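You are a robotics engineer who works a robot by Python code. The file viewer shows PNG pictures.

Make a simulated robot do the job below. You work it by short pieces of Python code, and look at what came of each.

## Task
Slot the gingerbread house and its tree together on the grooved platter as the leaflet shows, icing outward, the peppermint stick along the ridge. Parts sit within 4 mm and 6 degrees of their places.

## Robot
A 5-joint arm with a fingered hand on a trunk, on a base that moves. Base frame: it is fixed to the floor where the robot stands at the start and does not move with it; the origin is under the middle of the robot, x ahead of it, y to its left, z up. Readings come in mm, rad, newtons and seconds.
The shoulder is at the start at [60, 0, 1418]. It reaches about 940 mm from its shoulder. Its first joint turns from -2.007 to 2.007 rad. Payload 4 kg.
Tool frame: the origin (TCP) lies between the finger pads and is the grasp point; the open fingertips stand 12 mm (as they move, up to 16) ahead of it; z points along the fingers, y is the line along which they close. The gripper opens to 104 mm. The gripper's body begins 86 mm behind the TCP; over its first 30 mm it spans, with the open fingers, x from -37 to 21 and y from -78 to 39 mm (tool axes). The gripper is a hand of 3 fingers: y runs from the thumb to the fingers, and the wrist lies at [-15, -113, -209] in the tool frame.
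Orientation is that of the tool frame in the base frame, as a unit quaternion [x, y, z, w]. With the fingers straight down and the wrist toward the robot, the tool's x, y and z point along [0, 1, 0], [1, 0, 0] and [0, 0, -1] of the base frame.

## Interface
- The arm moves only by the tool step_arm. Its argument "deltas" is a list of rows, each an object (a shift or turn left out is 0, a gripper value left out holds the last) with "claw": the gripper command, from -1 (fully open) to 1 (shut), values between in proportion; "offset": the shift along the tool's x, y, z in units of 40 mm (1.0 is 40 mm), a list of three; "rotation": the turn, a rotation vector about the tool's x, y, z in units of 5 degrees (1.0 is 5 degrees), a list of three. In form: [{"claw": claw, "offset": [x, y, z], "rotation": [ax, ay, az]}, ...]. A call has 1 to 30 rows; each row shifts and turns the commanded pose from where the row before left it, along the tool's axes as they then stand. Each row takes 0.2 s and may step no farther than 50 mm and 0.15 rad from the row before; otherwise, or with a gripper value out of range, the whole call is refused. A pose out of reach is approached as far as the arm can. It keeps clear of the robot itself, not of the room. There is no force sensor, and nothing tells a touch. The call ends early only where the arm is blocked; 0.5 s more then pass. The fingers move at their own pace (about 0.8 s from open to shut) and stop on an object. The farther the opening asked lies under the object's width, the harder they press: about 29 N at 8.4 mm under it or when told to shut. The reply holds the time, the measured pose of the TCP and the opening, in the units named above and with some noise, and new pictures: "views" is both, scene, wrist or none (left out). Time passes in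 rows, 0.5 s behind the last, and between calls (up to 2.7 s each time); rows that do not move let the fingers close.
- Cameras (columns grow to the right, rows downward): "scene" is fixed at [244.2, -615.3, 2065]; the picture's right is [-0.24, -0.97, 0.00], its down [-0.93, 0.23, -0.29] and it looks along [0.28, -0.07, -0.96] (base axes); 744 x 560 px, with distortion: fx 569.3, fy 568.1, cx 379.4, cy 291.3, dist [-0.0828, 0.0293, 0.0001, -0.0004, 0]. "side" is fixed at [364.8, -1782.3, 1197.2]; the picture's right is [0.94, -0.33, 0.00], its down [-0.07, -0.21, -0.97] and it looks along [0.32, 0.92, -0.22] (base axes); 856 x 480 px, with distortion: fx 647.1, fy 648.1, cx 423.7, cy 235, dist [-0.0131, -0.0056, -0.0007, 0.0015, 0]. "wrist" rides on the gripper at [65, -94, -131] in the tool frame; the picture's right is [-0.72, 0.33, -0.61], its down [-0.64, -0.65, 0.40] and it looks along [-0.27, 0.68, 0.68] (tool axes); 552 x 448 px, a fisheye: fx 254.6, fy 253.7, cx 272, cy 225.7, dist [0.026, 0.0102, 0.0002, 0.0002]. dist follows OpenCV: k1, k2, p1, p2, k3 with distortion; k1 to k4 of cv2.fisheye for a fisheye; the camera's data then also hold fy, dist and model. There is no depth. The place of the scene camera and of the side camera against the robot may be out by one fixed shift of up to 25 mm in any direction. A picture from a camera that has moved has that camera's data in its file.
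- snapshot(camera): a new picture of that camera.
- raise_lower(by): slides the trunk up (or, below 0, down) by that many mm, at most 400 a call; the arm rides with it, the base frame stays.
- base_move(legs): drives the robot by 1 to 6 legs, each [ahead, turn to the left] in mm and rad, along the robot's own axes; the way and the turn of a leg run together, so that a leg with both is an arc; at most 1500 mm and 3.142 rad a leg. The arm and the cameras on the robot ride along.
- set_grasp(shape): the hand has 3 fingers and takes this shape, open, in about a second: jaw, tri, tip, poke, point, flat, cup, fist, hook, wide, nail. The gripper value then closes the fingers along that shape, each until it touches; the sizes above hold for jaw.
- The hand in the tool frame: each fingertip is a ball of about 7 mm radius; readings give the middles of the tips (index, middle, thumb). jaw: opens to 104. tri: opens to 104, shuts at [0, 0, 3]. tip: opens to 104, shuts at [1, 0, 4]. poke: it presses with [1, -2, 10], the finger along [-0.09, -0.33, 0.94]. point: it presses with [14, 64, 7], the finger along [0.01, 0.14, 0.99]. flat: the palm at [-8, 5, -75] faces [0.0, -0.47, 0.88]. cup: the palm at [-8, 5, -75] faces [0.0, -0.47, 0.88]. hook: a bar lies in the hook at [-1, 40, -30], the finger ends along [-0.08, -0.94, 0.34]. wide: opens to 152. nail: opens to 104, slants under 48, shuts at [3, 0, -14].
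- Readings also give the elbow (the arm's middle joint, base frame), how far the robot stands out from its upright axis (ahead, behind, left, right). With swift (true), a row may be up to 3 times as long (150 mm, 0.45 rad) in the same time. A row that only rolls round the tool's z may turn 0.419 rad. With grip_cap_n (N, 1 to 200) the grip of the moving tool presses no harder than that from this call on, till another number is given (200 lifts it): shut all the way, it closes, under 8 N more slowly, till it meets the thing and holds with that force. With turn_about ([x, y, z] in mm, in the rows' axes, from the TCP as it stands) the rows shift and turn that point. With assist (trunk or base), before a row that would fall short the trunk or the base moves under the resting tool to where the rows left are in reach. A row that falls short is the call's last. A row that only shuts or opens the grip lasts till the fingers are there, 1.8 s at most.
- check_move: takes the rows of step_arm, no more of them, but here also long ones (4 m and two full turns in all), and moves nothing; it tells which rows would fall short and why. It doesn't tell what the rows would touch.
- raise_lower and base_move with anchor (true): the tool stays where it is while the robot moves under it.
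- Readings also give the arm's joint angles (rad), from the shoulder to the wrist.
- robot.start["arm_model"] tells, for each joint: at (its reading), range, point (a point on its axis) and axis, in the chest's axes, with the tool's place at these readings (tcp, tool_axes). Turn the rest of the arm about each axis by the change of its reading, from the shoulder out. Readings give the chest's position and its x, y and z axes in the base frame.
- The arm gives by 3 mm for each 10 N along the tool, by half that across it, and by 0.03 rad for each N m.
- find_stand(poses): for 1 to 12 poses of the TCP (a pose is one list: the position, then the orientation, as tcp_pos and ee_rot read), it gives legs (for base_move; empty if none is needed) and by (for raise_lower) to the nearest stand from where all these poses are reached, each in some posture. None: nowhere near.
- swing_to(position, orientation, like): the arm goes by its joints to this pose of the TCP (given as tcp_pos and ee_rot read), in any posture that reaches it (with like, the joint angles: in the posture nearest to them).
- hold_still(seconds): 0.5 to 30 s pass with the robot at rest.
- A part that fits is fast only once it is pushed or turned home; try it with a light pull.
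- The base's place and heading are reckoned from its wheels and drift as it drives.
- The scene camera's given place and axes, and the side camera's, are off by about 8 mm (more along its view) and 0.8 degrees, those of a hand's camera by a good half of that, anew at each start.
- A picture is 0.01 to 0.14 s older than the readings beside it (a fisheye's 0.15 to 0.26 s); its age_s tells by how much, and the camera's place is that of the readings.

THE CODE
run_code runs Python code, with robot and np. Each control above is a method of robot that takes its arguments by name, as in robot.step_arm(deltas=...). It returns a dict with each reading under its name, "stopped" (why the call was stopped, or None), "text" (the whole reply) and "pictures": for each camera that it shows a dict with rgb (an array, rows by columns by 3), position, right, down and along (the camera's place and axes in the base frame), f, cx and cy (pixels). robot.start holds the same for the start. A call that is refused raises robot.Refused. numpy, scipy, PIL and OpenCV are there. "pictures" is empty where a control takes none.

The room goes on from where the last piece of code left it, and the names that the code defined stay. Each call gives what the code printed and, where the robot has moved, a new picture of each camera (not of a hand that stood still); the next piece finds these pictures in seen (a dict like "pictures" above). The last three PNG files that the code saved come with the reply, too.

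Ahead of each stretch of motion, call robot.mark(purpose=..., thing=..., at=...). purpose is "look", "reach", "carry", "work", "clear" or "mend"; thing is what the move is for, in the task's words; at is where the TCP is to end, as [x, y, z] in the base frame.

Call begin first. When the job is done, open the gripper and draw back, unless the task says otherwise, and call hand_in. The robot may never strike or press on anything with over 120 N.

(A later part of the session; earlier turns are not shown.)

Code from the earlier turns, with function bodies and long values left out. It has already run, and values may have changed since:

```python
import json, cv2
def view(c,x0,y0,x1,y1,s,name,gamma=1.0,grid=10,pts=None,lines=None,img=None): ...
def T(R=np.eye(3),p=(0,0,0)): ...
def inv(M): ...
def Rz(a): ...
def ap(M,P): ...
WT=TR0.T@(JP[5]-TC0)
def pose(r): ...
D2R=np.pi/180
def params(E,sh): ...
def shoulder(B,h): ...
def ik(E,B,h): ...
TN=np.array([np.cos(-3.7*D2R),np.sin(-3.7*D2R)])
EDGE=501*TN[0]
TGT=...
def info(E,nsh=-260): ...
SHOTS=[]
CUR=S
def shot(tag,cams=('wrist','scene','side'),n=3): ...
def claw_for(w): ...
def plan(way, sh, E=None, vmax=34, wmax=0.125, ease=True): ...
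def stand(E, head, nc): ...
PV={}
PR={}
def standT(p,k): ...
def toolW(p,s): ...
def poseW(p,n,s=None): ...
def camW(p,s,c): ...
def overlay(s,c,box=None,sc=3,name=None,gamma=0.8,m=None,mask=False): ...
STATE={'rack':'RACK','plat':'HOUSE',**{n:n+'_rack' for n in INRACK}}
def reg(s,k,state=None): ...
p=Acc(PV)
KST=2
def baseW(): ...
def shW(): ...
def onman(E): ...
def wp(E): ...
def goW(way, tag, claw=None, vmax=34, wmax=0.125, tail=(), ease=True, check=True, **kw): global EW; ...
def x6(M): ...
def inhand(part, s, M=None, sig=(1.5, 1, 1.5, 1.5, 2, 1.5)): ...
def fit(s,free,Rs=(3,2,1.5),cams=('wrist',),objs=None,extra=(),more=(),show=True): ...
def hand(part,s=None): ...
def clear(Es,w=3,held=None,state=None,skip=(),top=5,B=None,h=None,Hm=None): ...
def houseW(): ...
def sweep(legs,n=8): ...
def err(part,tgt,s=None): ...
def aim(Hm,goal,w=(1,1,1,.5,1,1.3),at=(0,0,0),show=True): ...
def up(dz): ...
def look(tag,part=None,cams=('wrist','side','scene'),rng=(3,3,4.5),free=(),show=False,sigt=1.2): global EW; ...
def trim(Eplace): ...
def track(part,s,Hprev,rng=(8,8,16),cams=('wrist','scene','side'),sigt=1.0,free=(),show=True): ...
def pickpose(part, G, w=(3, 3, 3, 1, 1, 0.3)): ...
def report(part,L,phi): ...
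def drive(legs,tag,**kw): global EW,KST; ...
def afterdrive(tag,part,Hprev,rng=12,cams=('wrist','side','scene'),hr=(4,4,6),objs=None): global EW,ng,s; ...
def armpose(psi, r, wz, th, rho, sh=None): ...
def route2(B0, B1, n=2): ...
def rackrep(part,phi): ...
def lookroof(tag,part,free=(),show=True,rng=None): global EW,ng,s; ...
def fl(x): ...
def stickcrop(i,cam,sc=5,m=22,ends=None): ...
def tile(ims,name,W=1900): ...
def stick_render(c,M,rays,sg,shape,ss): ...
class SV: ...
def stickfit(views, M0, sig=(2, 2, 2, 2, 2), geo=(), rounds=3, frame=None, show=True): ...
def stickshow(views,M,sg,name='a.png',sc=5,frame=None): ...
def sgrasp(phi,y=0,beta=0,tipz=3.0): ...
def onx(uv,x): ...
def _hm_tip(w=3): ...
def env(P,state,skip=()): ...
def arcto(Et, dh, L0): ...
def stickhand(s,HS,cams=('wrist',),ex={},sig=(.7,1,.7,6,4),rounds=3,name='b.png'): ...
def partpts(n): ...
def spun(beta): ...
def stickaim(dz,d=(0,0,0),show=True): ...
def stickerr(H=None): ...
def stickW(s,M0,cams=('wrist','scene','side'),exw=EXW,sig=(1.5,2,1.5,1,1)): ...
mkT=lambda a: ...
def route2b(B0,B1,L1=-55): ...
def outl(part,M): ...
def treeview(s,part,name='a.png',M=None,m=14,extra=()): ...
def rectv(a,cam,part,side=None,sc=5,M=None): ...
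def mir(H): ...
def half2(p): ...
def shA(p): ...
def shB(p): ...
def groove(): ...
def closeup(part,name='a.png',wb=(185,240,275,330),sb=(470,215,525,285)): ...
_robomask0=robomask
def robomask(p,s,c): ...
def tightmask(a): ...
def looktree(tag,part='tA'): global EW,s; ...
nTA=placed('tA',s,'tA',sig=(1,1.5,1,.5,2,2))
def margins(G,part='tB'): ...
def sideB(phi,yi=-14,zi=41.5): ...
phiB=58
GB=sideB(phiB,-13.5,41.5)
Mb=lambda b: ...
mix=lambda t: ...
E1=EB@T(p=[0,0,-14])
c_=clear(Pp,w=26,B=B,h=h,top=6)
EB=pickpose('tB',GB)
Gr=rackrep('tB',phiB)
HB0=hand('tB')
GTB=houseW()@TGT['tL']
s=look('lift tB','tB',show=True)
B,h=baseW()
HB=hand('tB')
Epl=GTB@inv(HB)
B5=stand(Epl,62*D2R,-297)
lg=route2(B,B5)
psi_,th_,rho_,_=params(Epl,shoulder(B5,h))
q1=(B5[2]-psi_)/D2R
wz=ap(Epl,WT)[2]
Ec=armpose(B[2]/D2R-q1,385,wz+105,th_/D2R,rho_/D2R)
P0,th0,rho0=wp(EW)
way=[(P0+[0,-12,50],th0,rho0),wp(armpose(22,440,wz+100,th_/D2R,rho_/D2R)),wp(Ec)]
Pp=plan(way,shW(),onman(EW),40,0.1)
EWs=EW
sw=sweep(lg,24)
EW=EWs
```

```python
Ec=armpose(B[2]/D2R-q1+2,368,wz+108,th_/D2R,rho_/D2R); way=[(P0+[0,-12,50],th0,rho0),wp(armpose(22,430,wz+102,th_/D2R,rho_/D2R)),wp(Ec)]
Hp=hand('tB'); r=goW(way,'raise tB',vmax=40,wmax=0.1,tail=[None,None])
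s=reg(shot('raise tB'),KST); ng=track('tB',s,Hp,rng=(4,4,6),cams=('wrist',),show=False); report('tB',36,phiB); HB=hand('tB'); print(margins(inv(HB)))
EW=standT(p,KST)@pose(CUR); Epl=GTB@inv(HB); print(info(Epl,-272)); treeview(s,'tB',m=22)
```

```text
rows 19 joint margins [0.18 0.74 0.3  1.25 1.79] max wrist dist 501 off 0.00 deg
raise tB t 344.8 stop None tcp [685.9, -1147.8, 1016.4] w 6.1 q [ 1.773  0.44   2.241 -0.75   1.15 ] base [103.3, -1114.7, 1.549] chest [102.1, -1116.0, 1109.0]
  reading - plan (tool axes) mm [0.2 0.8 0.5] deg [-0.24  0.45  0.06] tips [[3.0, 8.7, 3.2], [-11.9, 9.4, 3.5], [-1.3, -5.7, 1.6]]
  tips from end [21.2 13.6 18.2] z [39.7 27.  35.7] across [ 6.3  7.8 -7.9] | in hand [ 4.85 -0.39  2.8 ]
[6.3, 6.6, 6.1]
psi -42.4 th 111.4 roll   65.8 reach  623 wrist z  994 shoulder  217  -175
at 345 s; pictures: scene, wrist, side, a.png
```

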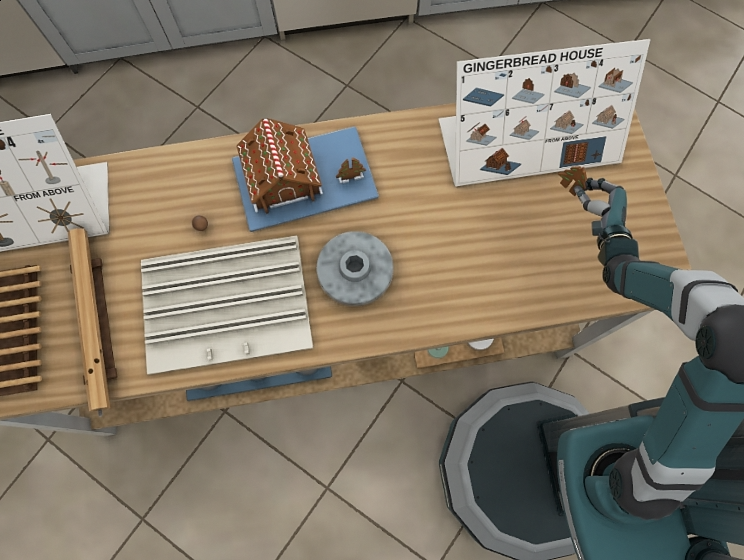

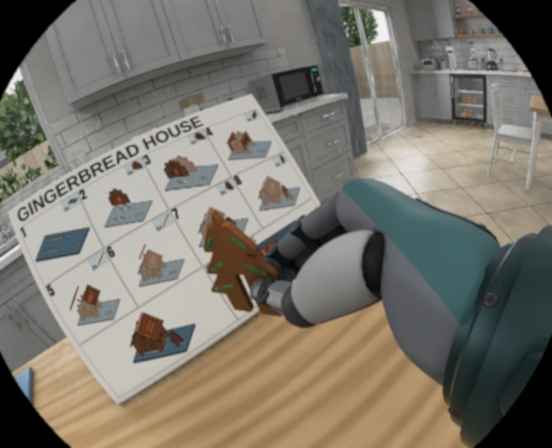

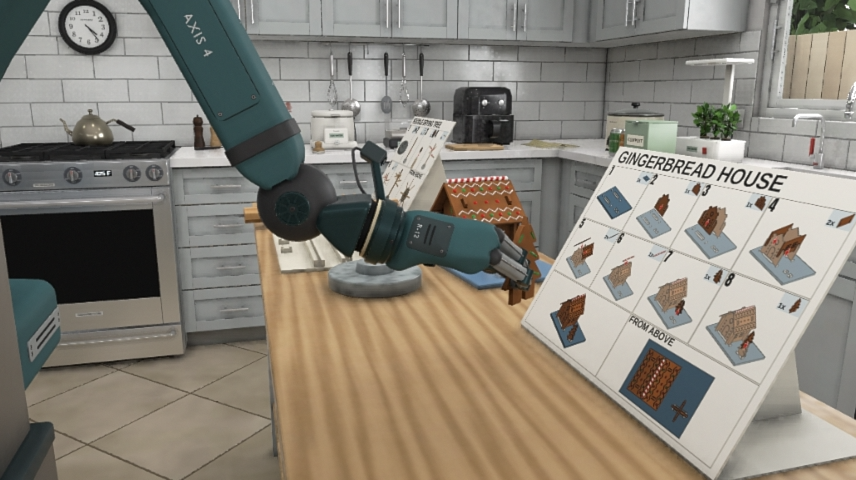

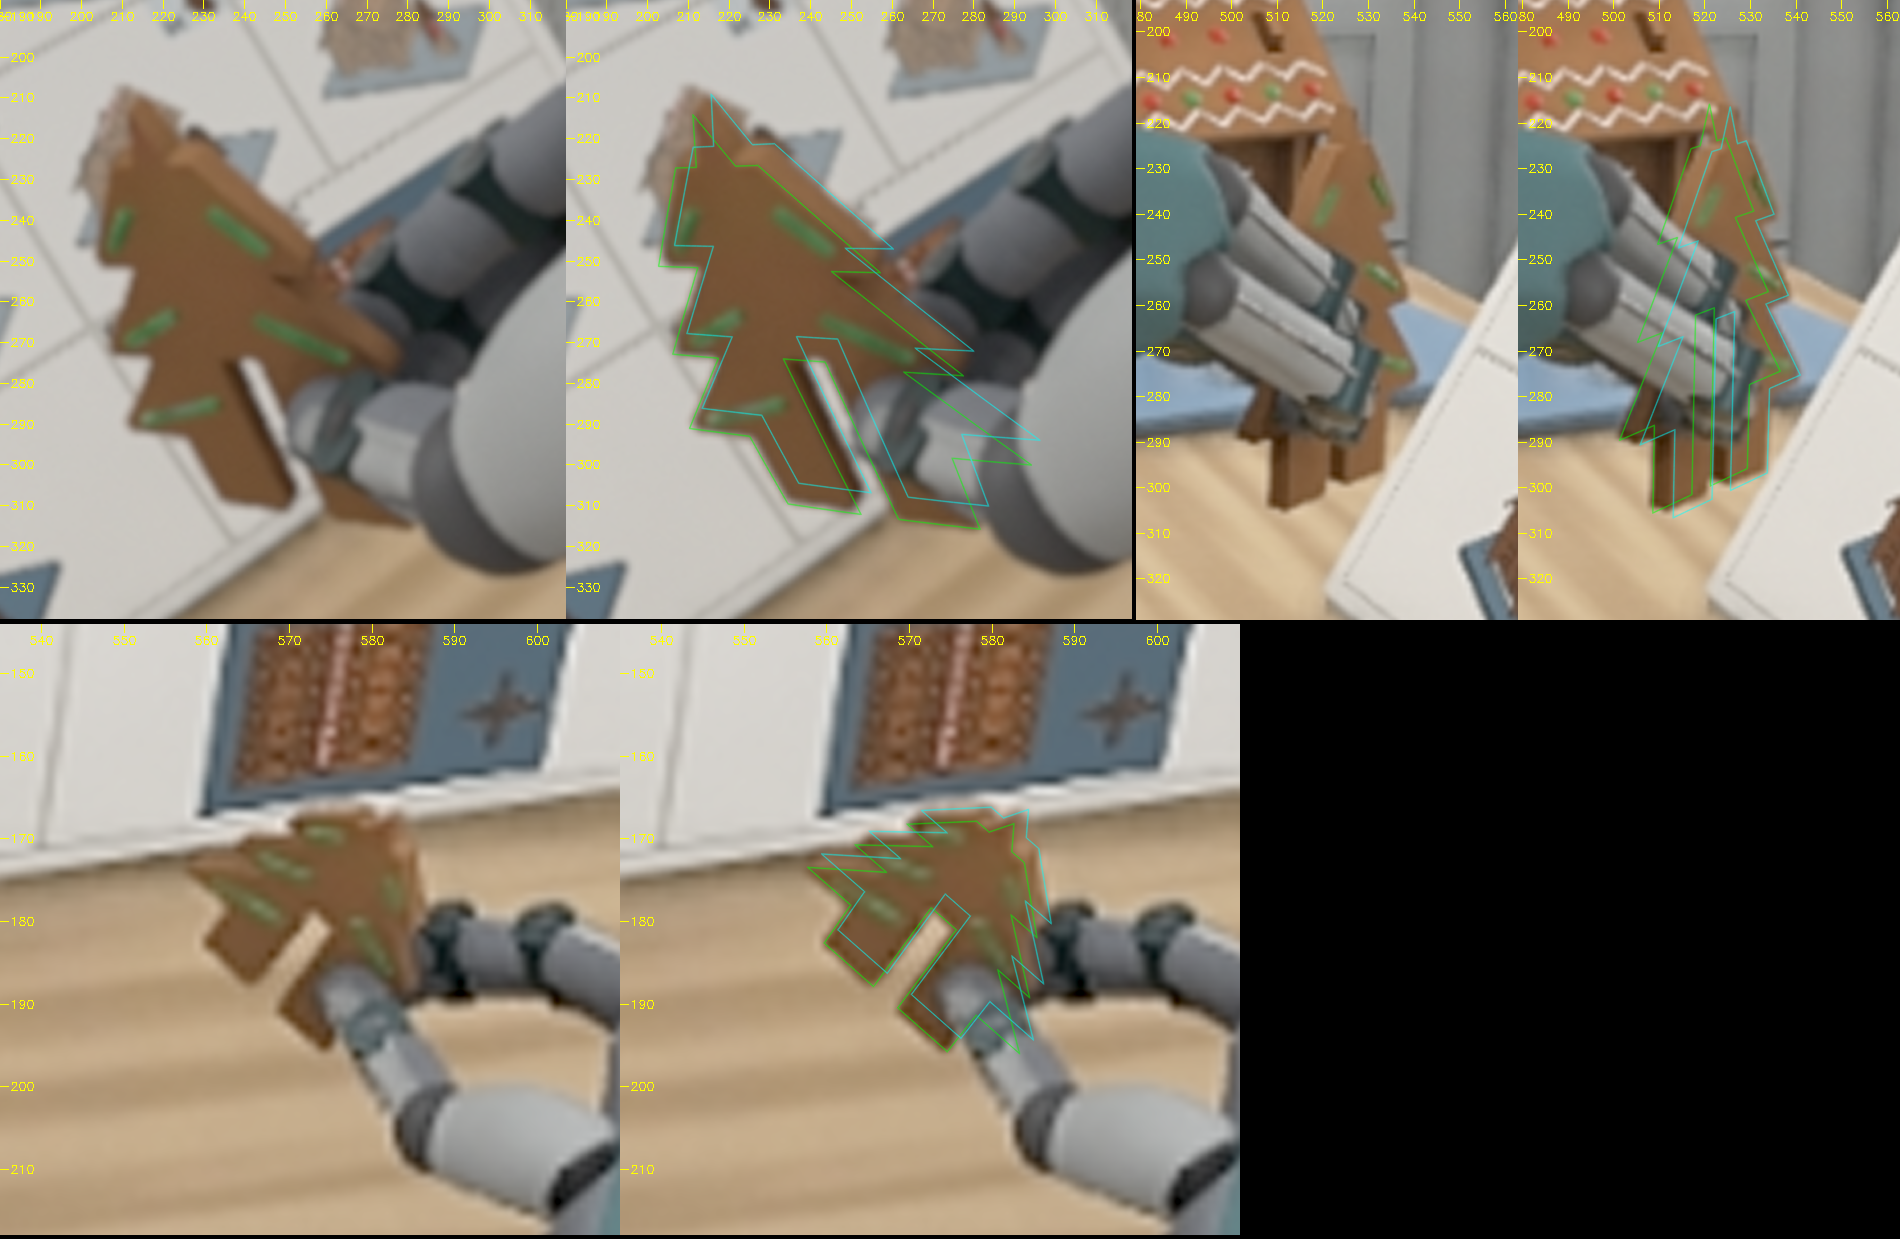

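```python
B,h=baseW(); B5=stand(Epl,60*D2R,-298); lg=route2(B,B5); sw=sweep(lg,24); c_=clear(sw,w=4,held='tB'); assert c_>35; Hp=hand('tB')
r=drive(lg,'drive tB place'); s=afterdrive('stand tB place','tB',Hp,rng=20)
B,h=baseW(); print(B[:2].round(1),B[2]/D2R,B[:2]@TN-EDGE,h); report('tB',36,phiB); HB=hand('tB'); print('trim',trim(GTB@inv(HB))[0],margins(inv(HB))); E1=aim(HB,GTB,w=(1,1,1,1,1,.7),at=(0,0,45)); print(ik(E1,B,h))
overlay(s,'wrist',None,2,'b.png'); treeview(s,'tB',m=22)
```

```text
legs [[771.0, -1.1], [120.0, -25.4]] n from -331 to -298
  clear: tB-rB 61.4@19, tB-rA 65.6@17, tB-disc 72.7@15, tB-stick 74.1@18, tB-wB 80.2@19
drive tB place t 350.2 stop None tcp [662.4, -546.9, 1013.1] w 5.5 q [ 1.773  0.442  2.241 -0.752  1.15 ] base [149.5, -264.6, 1.1] chest [149.4, -260.9, 1109.4]
relocate [0.7 0.  0.  0. ] 1157
stand tB place/wr n1227 0.22
   d_121 [ 0.23  0.03 -0.14 -0.03  0.04 -0.04] +- [0.49 0.6  0.56 0.1  0.06 0.08]
   stand20 [32.95  0.96  0.19 -0.01 -0.02 -2.36] +- [1.08 1.38 0.41 0.04 0.04 0.12]
stand tB place/wr n1219 0.22 | stand tB place/si n993 0.18 | stand tB place/sc n964 0.15
   d_121 [ 0.22  0.03 -0.13 -0.03  0.04 -0.05] +- [0.49 0.6  0.56 0.1  0.05 0.08]
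   stand20 [32.95  1.    0.18 -0.01 -0.02 -2.37] +- [1.07 1.38 0.41 0.04 0.04 0.12]
   tB_h121_g [-0.1   0.12  0.7  -0.22 -0.4   0.13] +- [0.12 0.24 0.22 0.36 0.22 0.39]
[ 182.1 -259.7] 60.60783341498837 -301.5120196921737 1109.5774911866424
  tips from end [20.7 13.1 17.7] z [40.2 27.4 36.1] across [ 6.1  7.6 -8.1] | in hand [ 4.62 -0.78  2.95]
trim 22.76165917973348 [5.7, 6.5, 5.4]
  best reachable error [ 0.03 -0.03  0.    0.18  0.19  1.42]
(array([ 1.764,  1.152,  1.189, -0.402,  1.158]), np.float64(616.8405835317365), np.float64(2.99053060758688e-16))
at 350 s; pictures: scene, wrist, side, b.png, a.png
```

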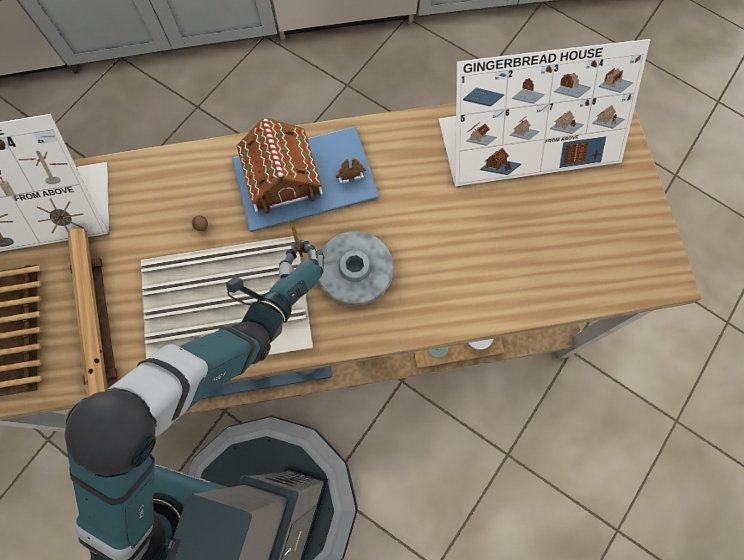

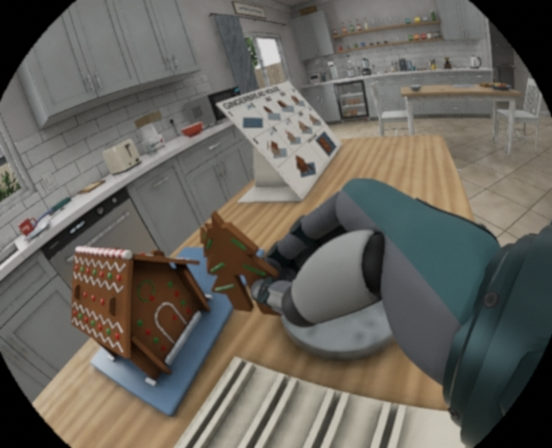

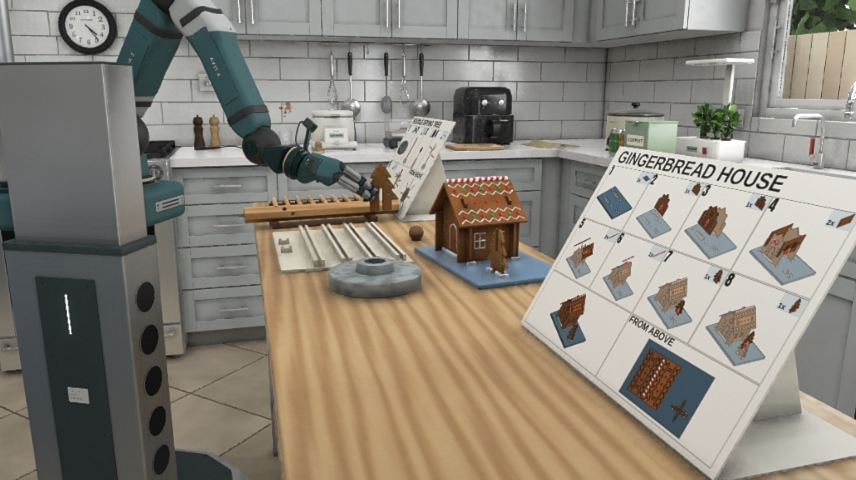

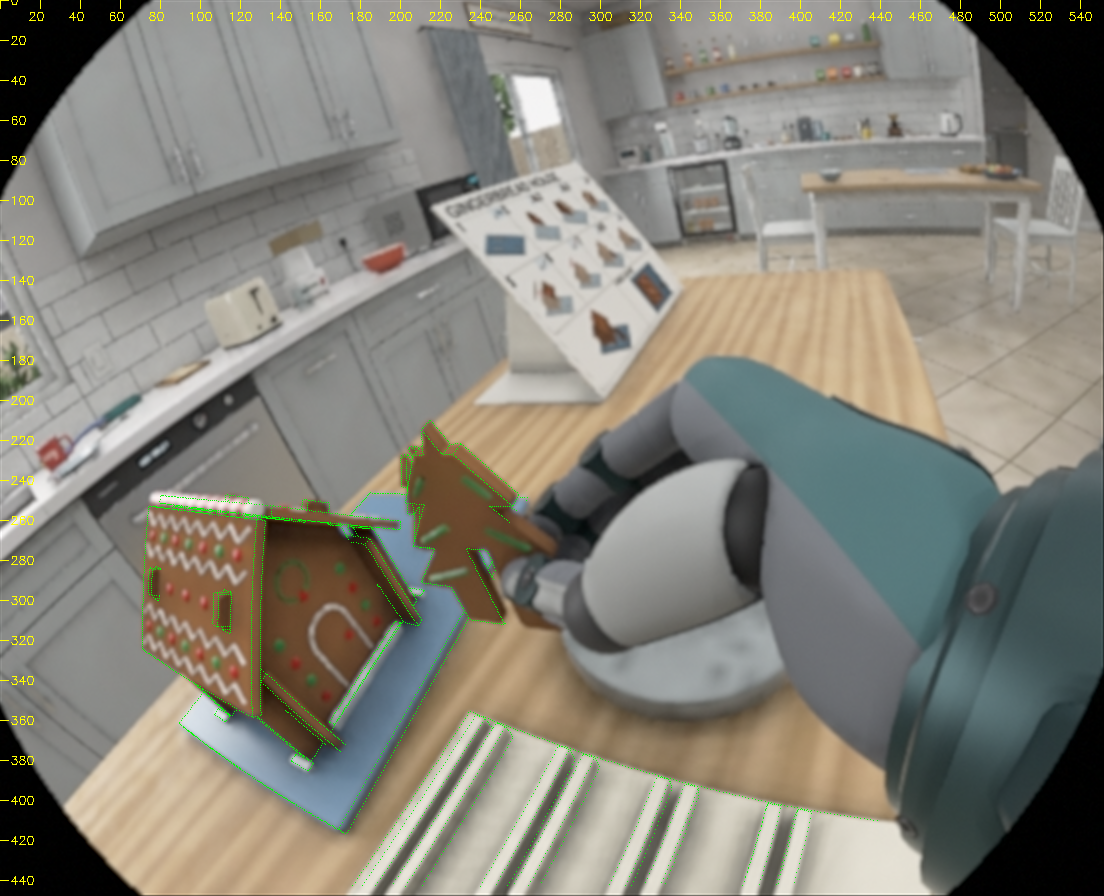

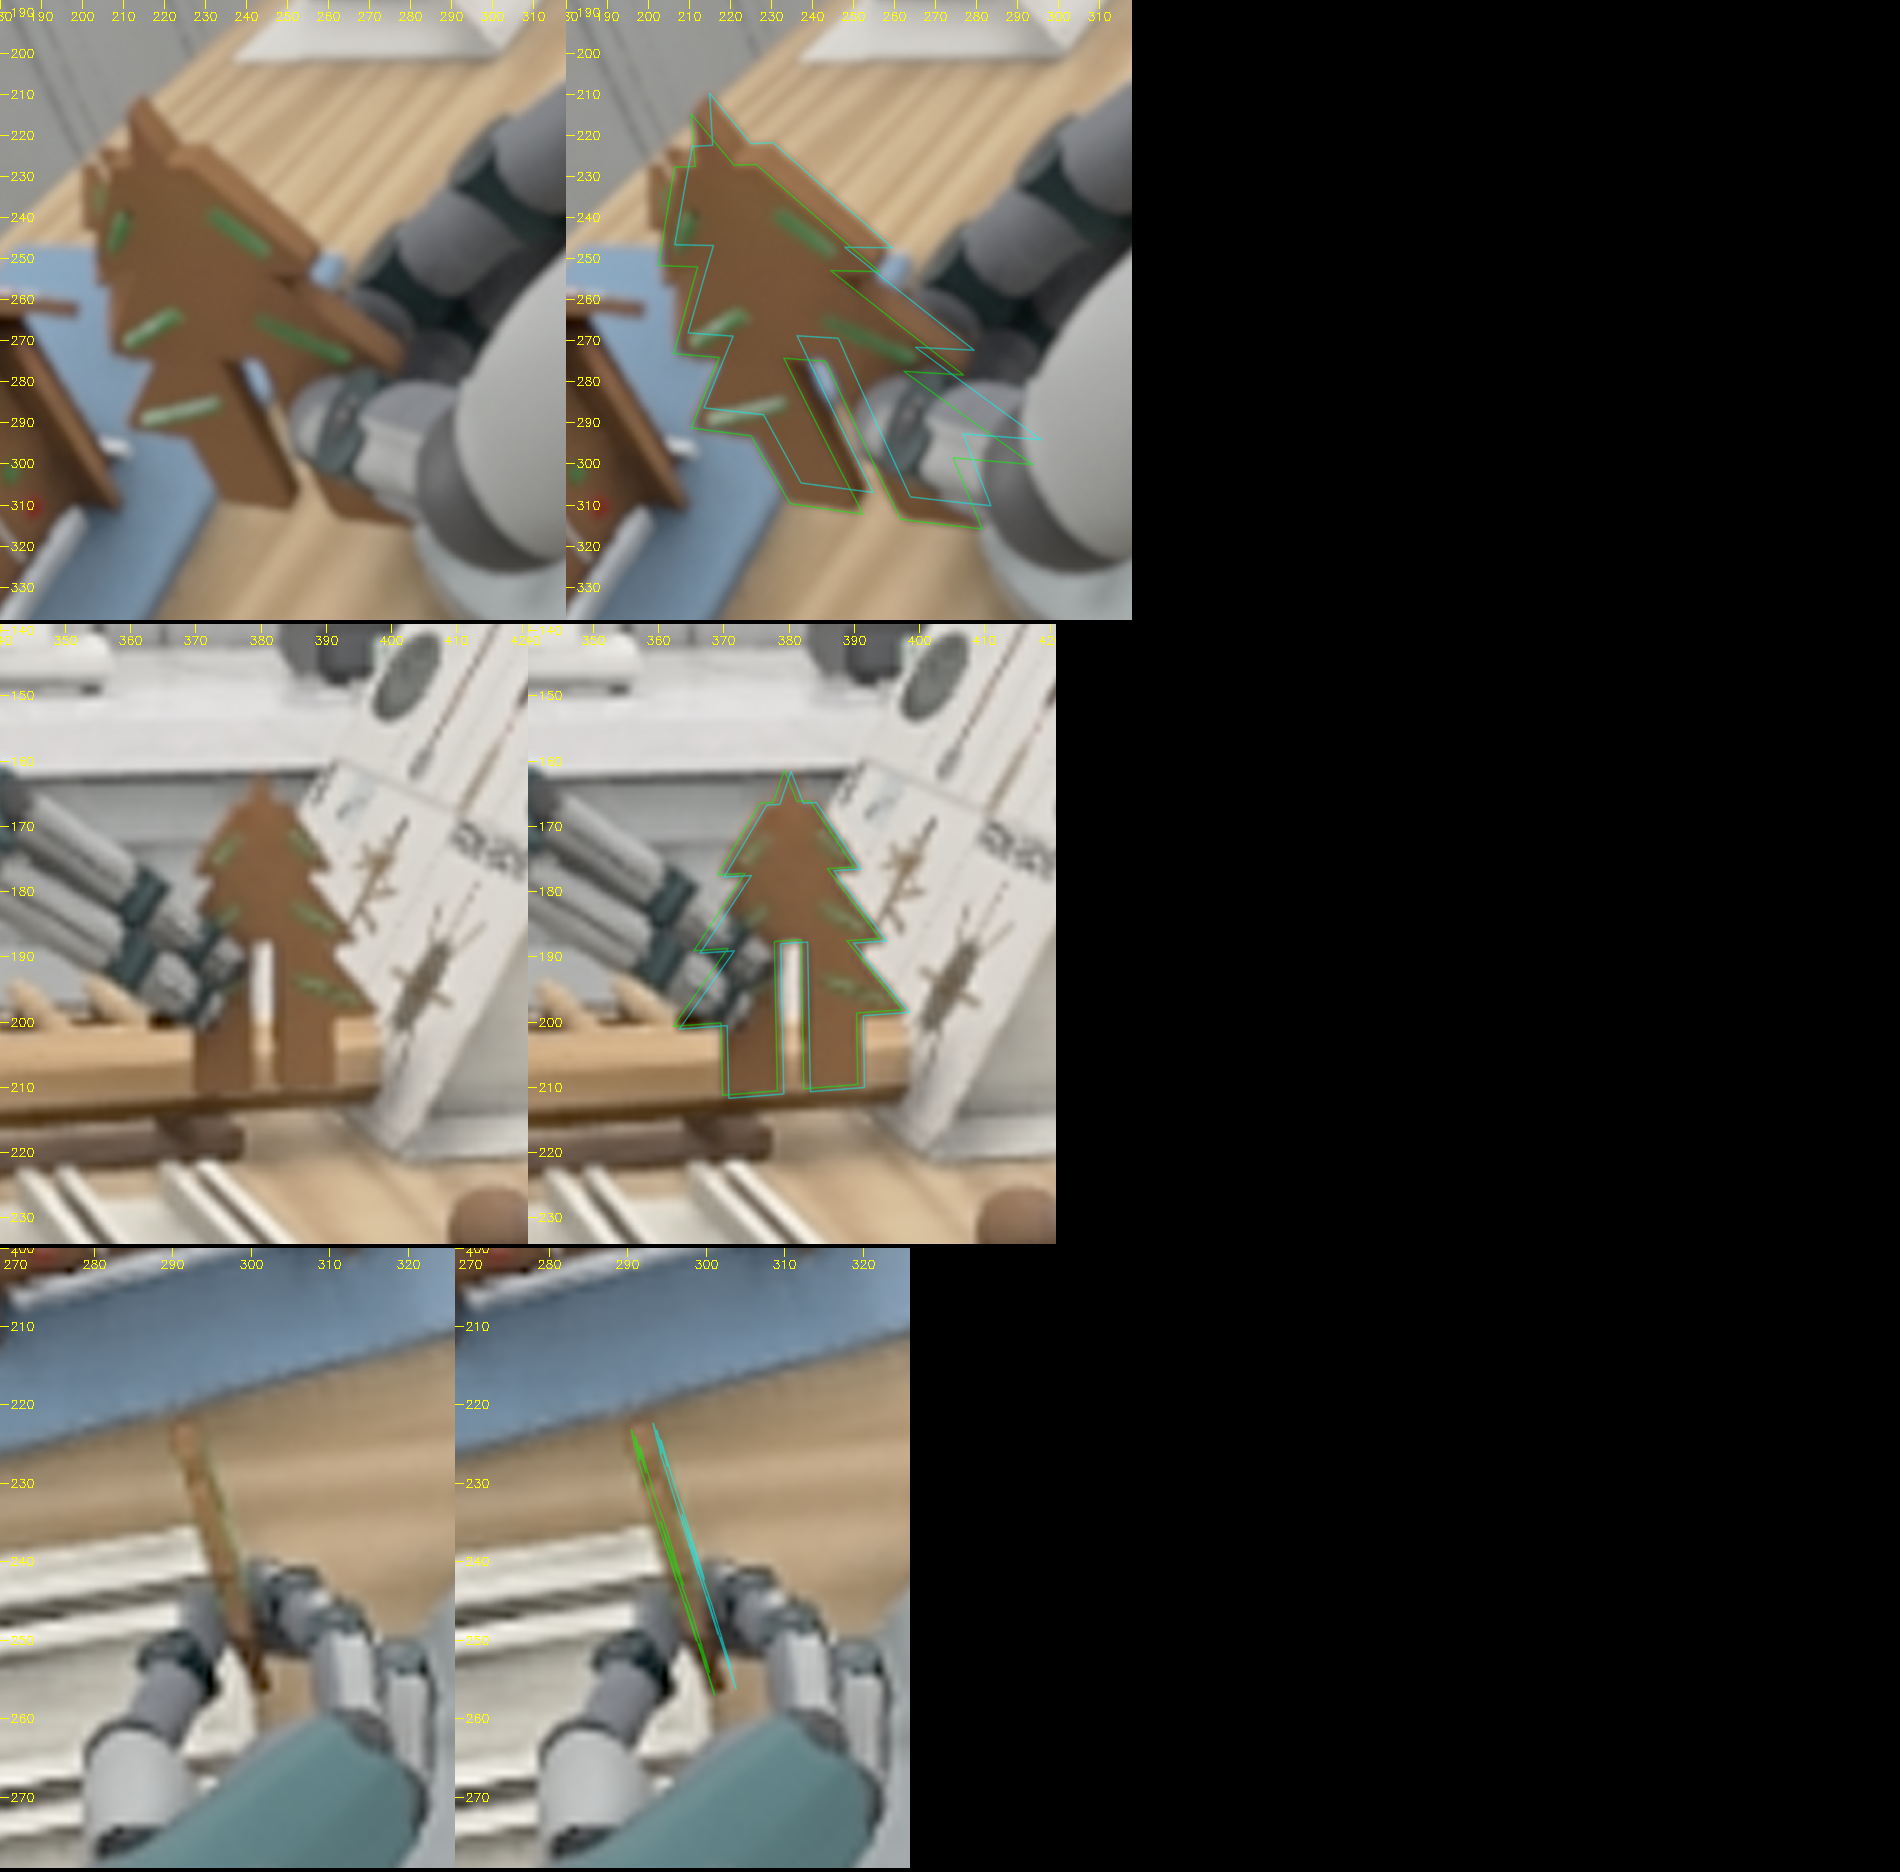

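```python
fit(SHOTS[115],[nTA],cams=('wrist','side','scene'),more=[(SHOTS[117],'wrist'),(SHOTS[119],'wrist'),(SHOTS[121],'side'),(SHOTS[121],'scene'),(SHOTS[119],'scene')])
MTA=poseW(p,nTA); GTB=houseW()@TGT['tL']; GTB[:2,3]=ap(MTA,[0,0,50])[:2]; print(err('tA','tA').round(2),x6(inv(houseW()@TGT['tL'])@GTB).round(2))
E1=aim(HB,up(97)@GTB,w=(1,1,1,1,1,.7),at=(0,0,30)); P0,th0,rho0=wp(EW); P1,th1,rho1=wp(E1)
way=[(np.array([780,-685,P1[2]+10]),th1,rho1),wp(E1)]; Pp=plan(way,shW(),onman(EW),30,0.1); c_=clear(Pp,w=5,held='tB',B=B,h=h,top=8); assert c_>8
robot.mark(purpose='carry',thing='tree half with the bottom slot',at=[float(a) for a in ap(inv(standT(p,KST)),(GTB@inv(HB))[:3,3])])
r=goW(way,'hover tB',vmax=30,wmax=0.1,tail=[None,None]); s=look('hover tB','tB',free=['stand%d'%KST],show=True)
FB=[[0,0,0],[0,0,45],[0,0,86]]
def crossrep(s_=None):
    s_=s_ or s; A=inv(poseW(p,s_['state']['tA'],s_))@poseW(p,s_['state']['tB'],s_); print('  tB axis in tA frame at foot, slot end, top',ap(A,FB).round(1).tolist(),'turns',(x6(A@T(Rz(np.pi/2)))[3:]).round(1)); return A
A_=crossrep(); treeview(s,'tB',m=36,extra=outl('tA',poseW(p,nTA)))
```

```text
stand tB/wr n1224 0.17 | stand tB/si n964 0.18 | stand tB/sc n1176 0.16 | down tB/wr n1809 0.22 | lift tB/wr n1598 0.21 | stand tB place/si n993 0.18 | stand tB place/sc n965 0.15 | lift tB/sc n1156 0.16
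   d_115 [ 1.25 -0.58 -2.14 -0.02  0.09  0.02] +- [0.19 0.11 0.2  0.04 0.04 0.04]
   tA_p113 [ 0.08 -0.03  0.    0.    0.38 -0.02] +- [0.36 0.11 0.   0.   0.36 0.45]
[ 0.08 -0.03 -0.   -0.    0.38 -0.02] [ 0.06  0.41 -0.    0.    0.    0.  ]
  best reachable error [ 0.03 -0.03  0.    0.19  0.2   1.43]
  clear: tB-tA 11.0@9, middle-tA 36.9@9, thumb-tA 42.5@9, index-tA 47.8@9, tB-rA 51.9@5, tB-gF 68.5@6, thumb-rA 70.8@8, tB-wA 72.3@5
rows 10 joint margins [0.14 0.78 0.37 1.28 1.84] max wrist dist 606 off 0.00 deg
hover tB t 352.7 stop None tcp [848.1, -686.6, 1006.4] w 5.5 q [ 1.765  0.953  1.265 -0.281  1.157] base [149.5, -264.7, 1.1] chest [149.2, -261.2, 1109.4]
  reading - plan (tool axes) mm [ 0.2 -0.  -2.5] deg [-0.03  0.09 -0.07] tips [[3.0, 8.7, 3.2], [-11.9, 9.4, 3.5], [-1.3, -5.7, 1.6]]
hover tB/wr n502 0.17 | hover tB/si n913 0.18 | hover tB/sc n558 0.15
   d_122 [-0.53 -0.05  0.32  0.01  0.08  0.05] +- [0.51 0.6  0.57 0.1  0.05 0.08]
   tB_h122_g [-0.02  0.17  0.16  0.38 -0.12 -0.08] +- [0.1  0.24 0.23 0.28 0.17 0.32]
   stand20 [32.58  3.86 -0.43  0.03  0.03 -2.53] +- [1.3  1.75 0.43 0.04 0.03 0.13]
  tool against plan [ 0.09  0.38 -1.68 -0.01  0.17 -0.03] d [-0.53 -0.05  0.32  0.01  0.08  0.05]
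  tB axis in tA frame at foot, slot end, top [[-2.5, 0.1, 96.5], [-2.9, -0.2, 141.5], [-3.3, -0.5, 182.5]] turns [ 0.3 -0.6  1.7]
at 353 s; pictures: scene, wrist, side, a.png
```

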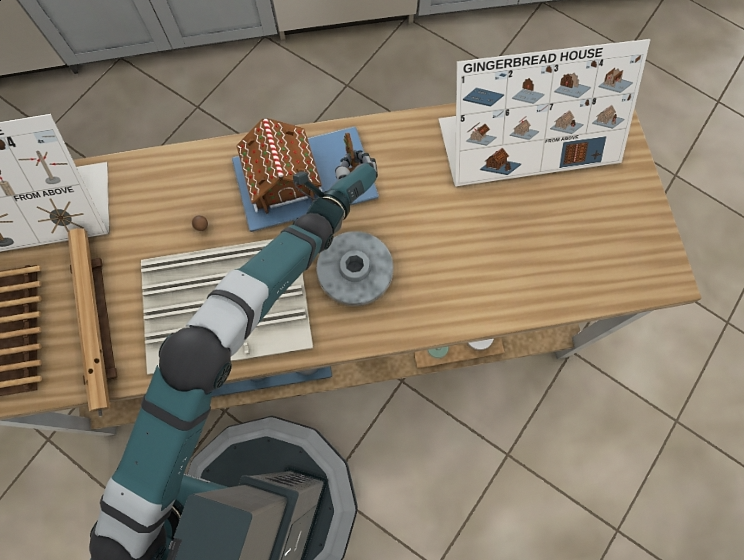

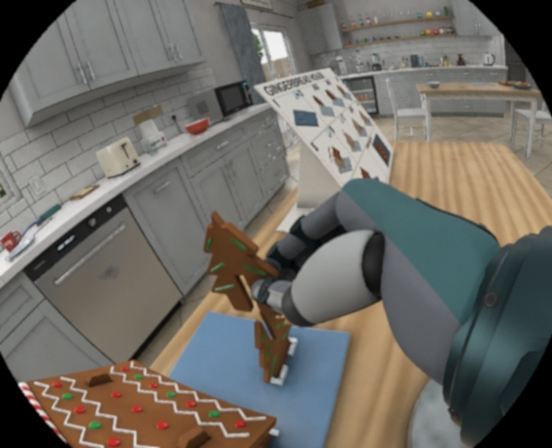

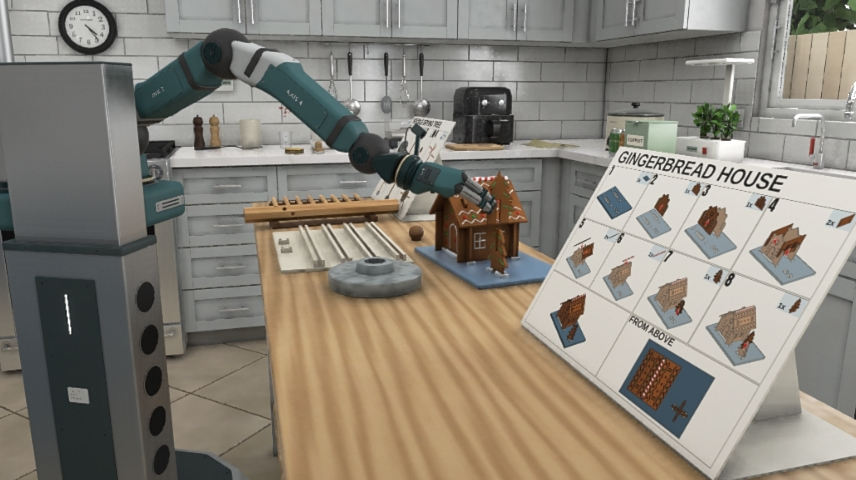

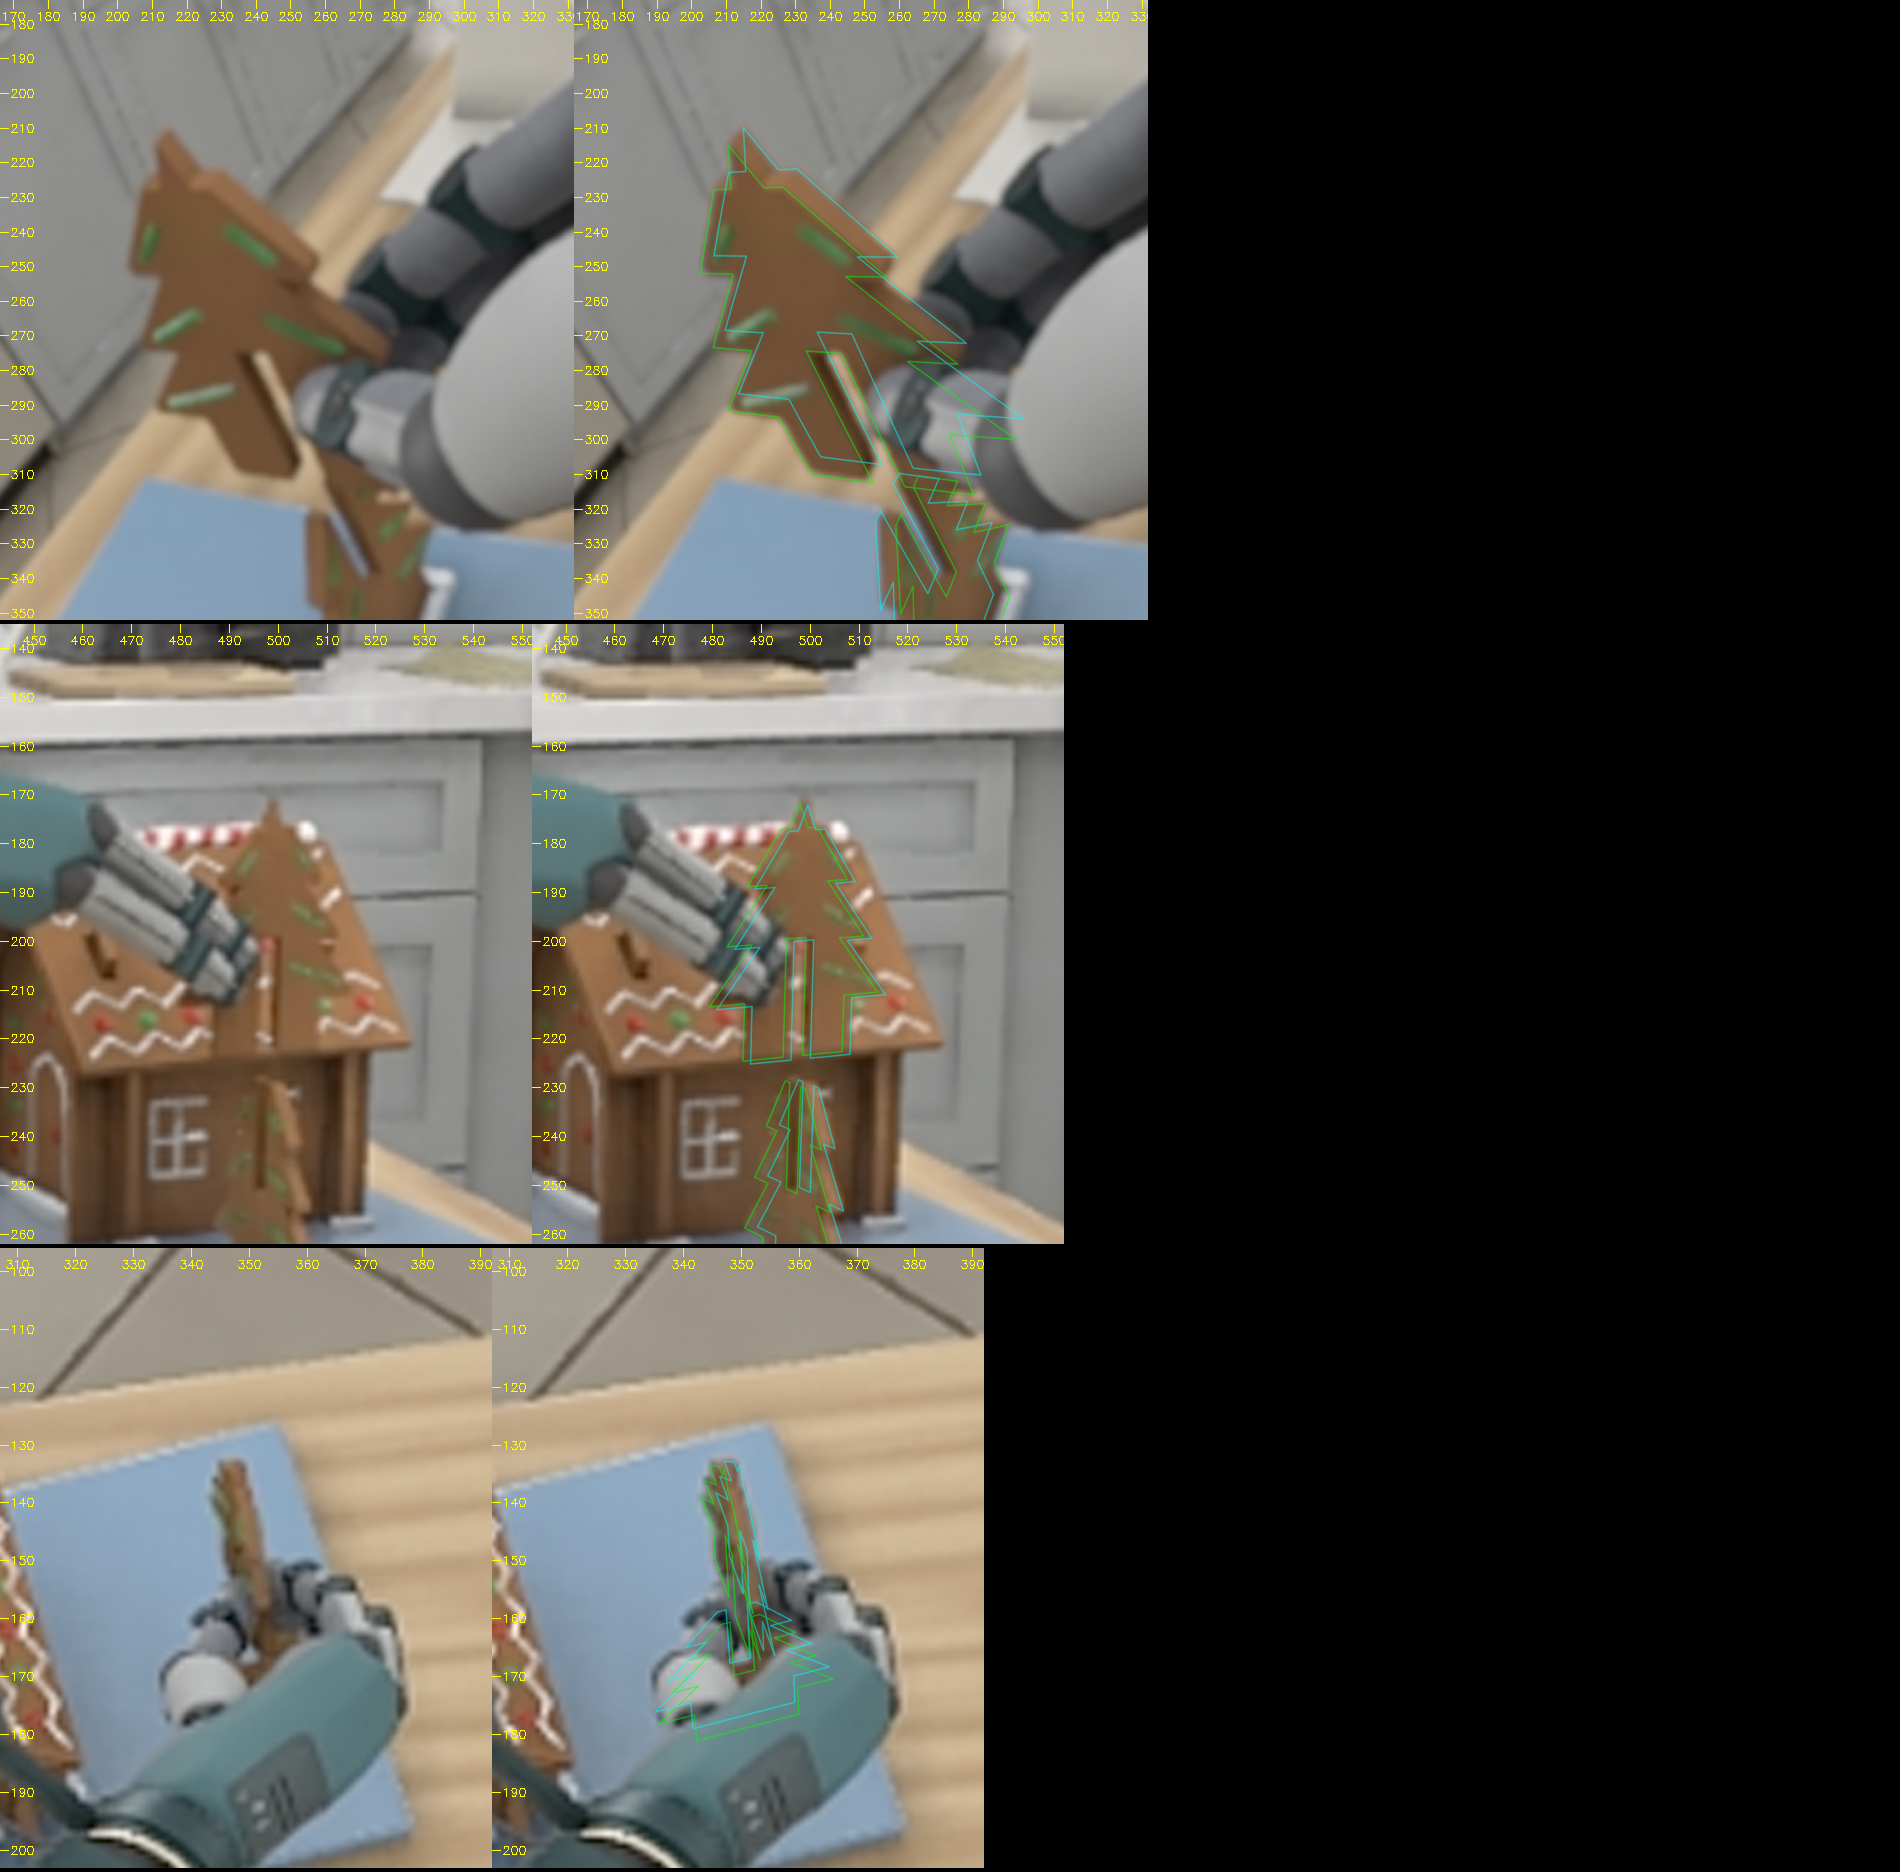

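```python
def tightmaskB(a):
    m=_robomask0(p,a,'wrist').copy(); m[205:335,190:300]=0
    cv2.fillPoly(m,[np.array([(248,291),(251,282),(258,277),(270,274),(288,278),(291,262),(302,248),(312,248),(312,335),(292,328),(281,320),(276,311),(262,306),(252,302)],np.int32)],1); a['mask_wrist']=m
    M=poseW(p,a['state']['tB'],a)
    c=camW(p,a,'side'); m=_robomask0(p,a,'side').copy(); u=c.proj(ap(M,[[0,-26,-4],[0,-26,15],[0,-3,15],[0,-3,60],[0,-20,68],[0,-8,100],[0,45,100],[0,45,-4]])); z=np.zeros_like(m); cv2.fillPoly(z,[np.round(u).astype(np.int32)],1); m[z>0]=0; a['mask_side']=m
    c=camW(p,a,'scene'); m=_robomask0(p,a,'scene').copy(); u=c.proj(ap(M,[[x,y,z] for x in(-6,6) for y,z in((-8,70),(0,100),(40,20),(25,-2),(12,30))])); z=np.zeros_like(m); cv2.fillConvexPoly(z,cv2.convexHull(np.round(u).astype(np.int32)),1); m[z>0]=0; a['mask_scene']=m
PV[nTA][4]=0; PR[nTA][1][4]=0.15
tightmaskB(s); ms,sd=fit(s,['tB_h122_g','stand20',nTA],Rs=(2,1.5,1.5),cams=('wrist','side','scene'),more=[(SHOTS[115],'wrist'),(SHOTS[117],'wrist'),(SHOTS[119],'wrist'),(SHOTS[121],'side'),(SHOTS[121],'scene'),(SHOTS[119],'scene')]); EW=toolW(p,s); A_=crossrep()
def crossview(name='a.png'):
    ol=[(l,(255,0,255)) for l,c_ in outl('tA',poseW(p,s['state']['tA'],s))]+outl('tB',poseW(p,s['state']['tB'],s)); ims=[]; MB_=poseW(p,s['state']['tB'],s)
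    Pq=np.r_[ap(MB_,[[0,-25,0],[0,37,22],[0,0,60]]),ap(poseW(p,s['state']['tA'],s),[[0,30,44],[0,-30,44],[0,0,88],[0,0,30]])]
    for cam in('wrist','side','scene'):
        c=camW(p,s,cam); u=c.proj(Pq); x0,y0=np.floor(u.min(0)-7); x1,y1=np.ceil(u.max(0)+7); sc=min(14,640/max(x1-x0,y1-y0))
        a=view(c,x0,y0,x1,y1,sc,None,gamma=0.7); b=view(c,x0,y0,x1,y1,sc,None,gamma=0.7,lines=ol); ims.append(np.concatenate([a,cv2.addWeighted(a,.4,b,.6,0)],1))
    tile(ims,name)
crossview()
```

```text
hover tB/wr n577 0.19 | hover tB/si n923 0.18 | hover tB/sc n558 0.15 | stand tB/wr n1223 0.17 | down tB/wr n1809 0.22 | lift tB/wr n1600 0.21 | stand tB place/si n994 0.18 | stand tB place/sc n956 0.15 | lift tB/sc n1155 0.16
   d_122 [-1.15  0.02  0.11  0.07  0.05 -0.  ] +- [0.31 0.41 0.34 0.09 0.05 0.07]
   tB_h122_g [ 0.03 -0.    0.16  0.23 -0.08  0.17] +- [0.09 0.18 0.2  0.21 0.16 0.24]
   stand20 [33.96  4.89 -0.11  0.02  0.02 -2.61] +- [0.89 1.36 0.35 0.04 0.03 0.11]
   tA_p113 [ 0.5  -0.13  0.    0.   -0.04 -0.46] +- [0.15 0.1  0.   0.   0.13 0.27]
  tB axis in tA frame at foot, slot end, top [[-2.1, 0.4, 96.6], [-2.2, 0.0, 141.6], [-2.3, -0.3, 182.6]] turns [ 0.4 -0.2  1.8]
at 353 s; pictures: a.png
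```

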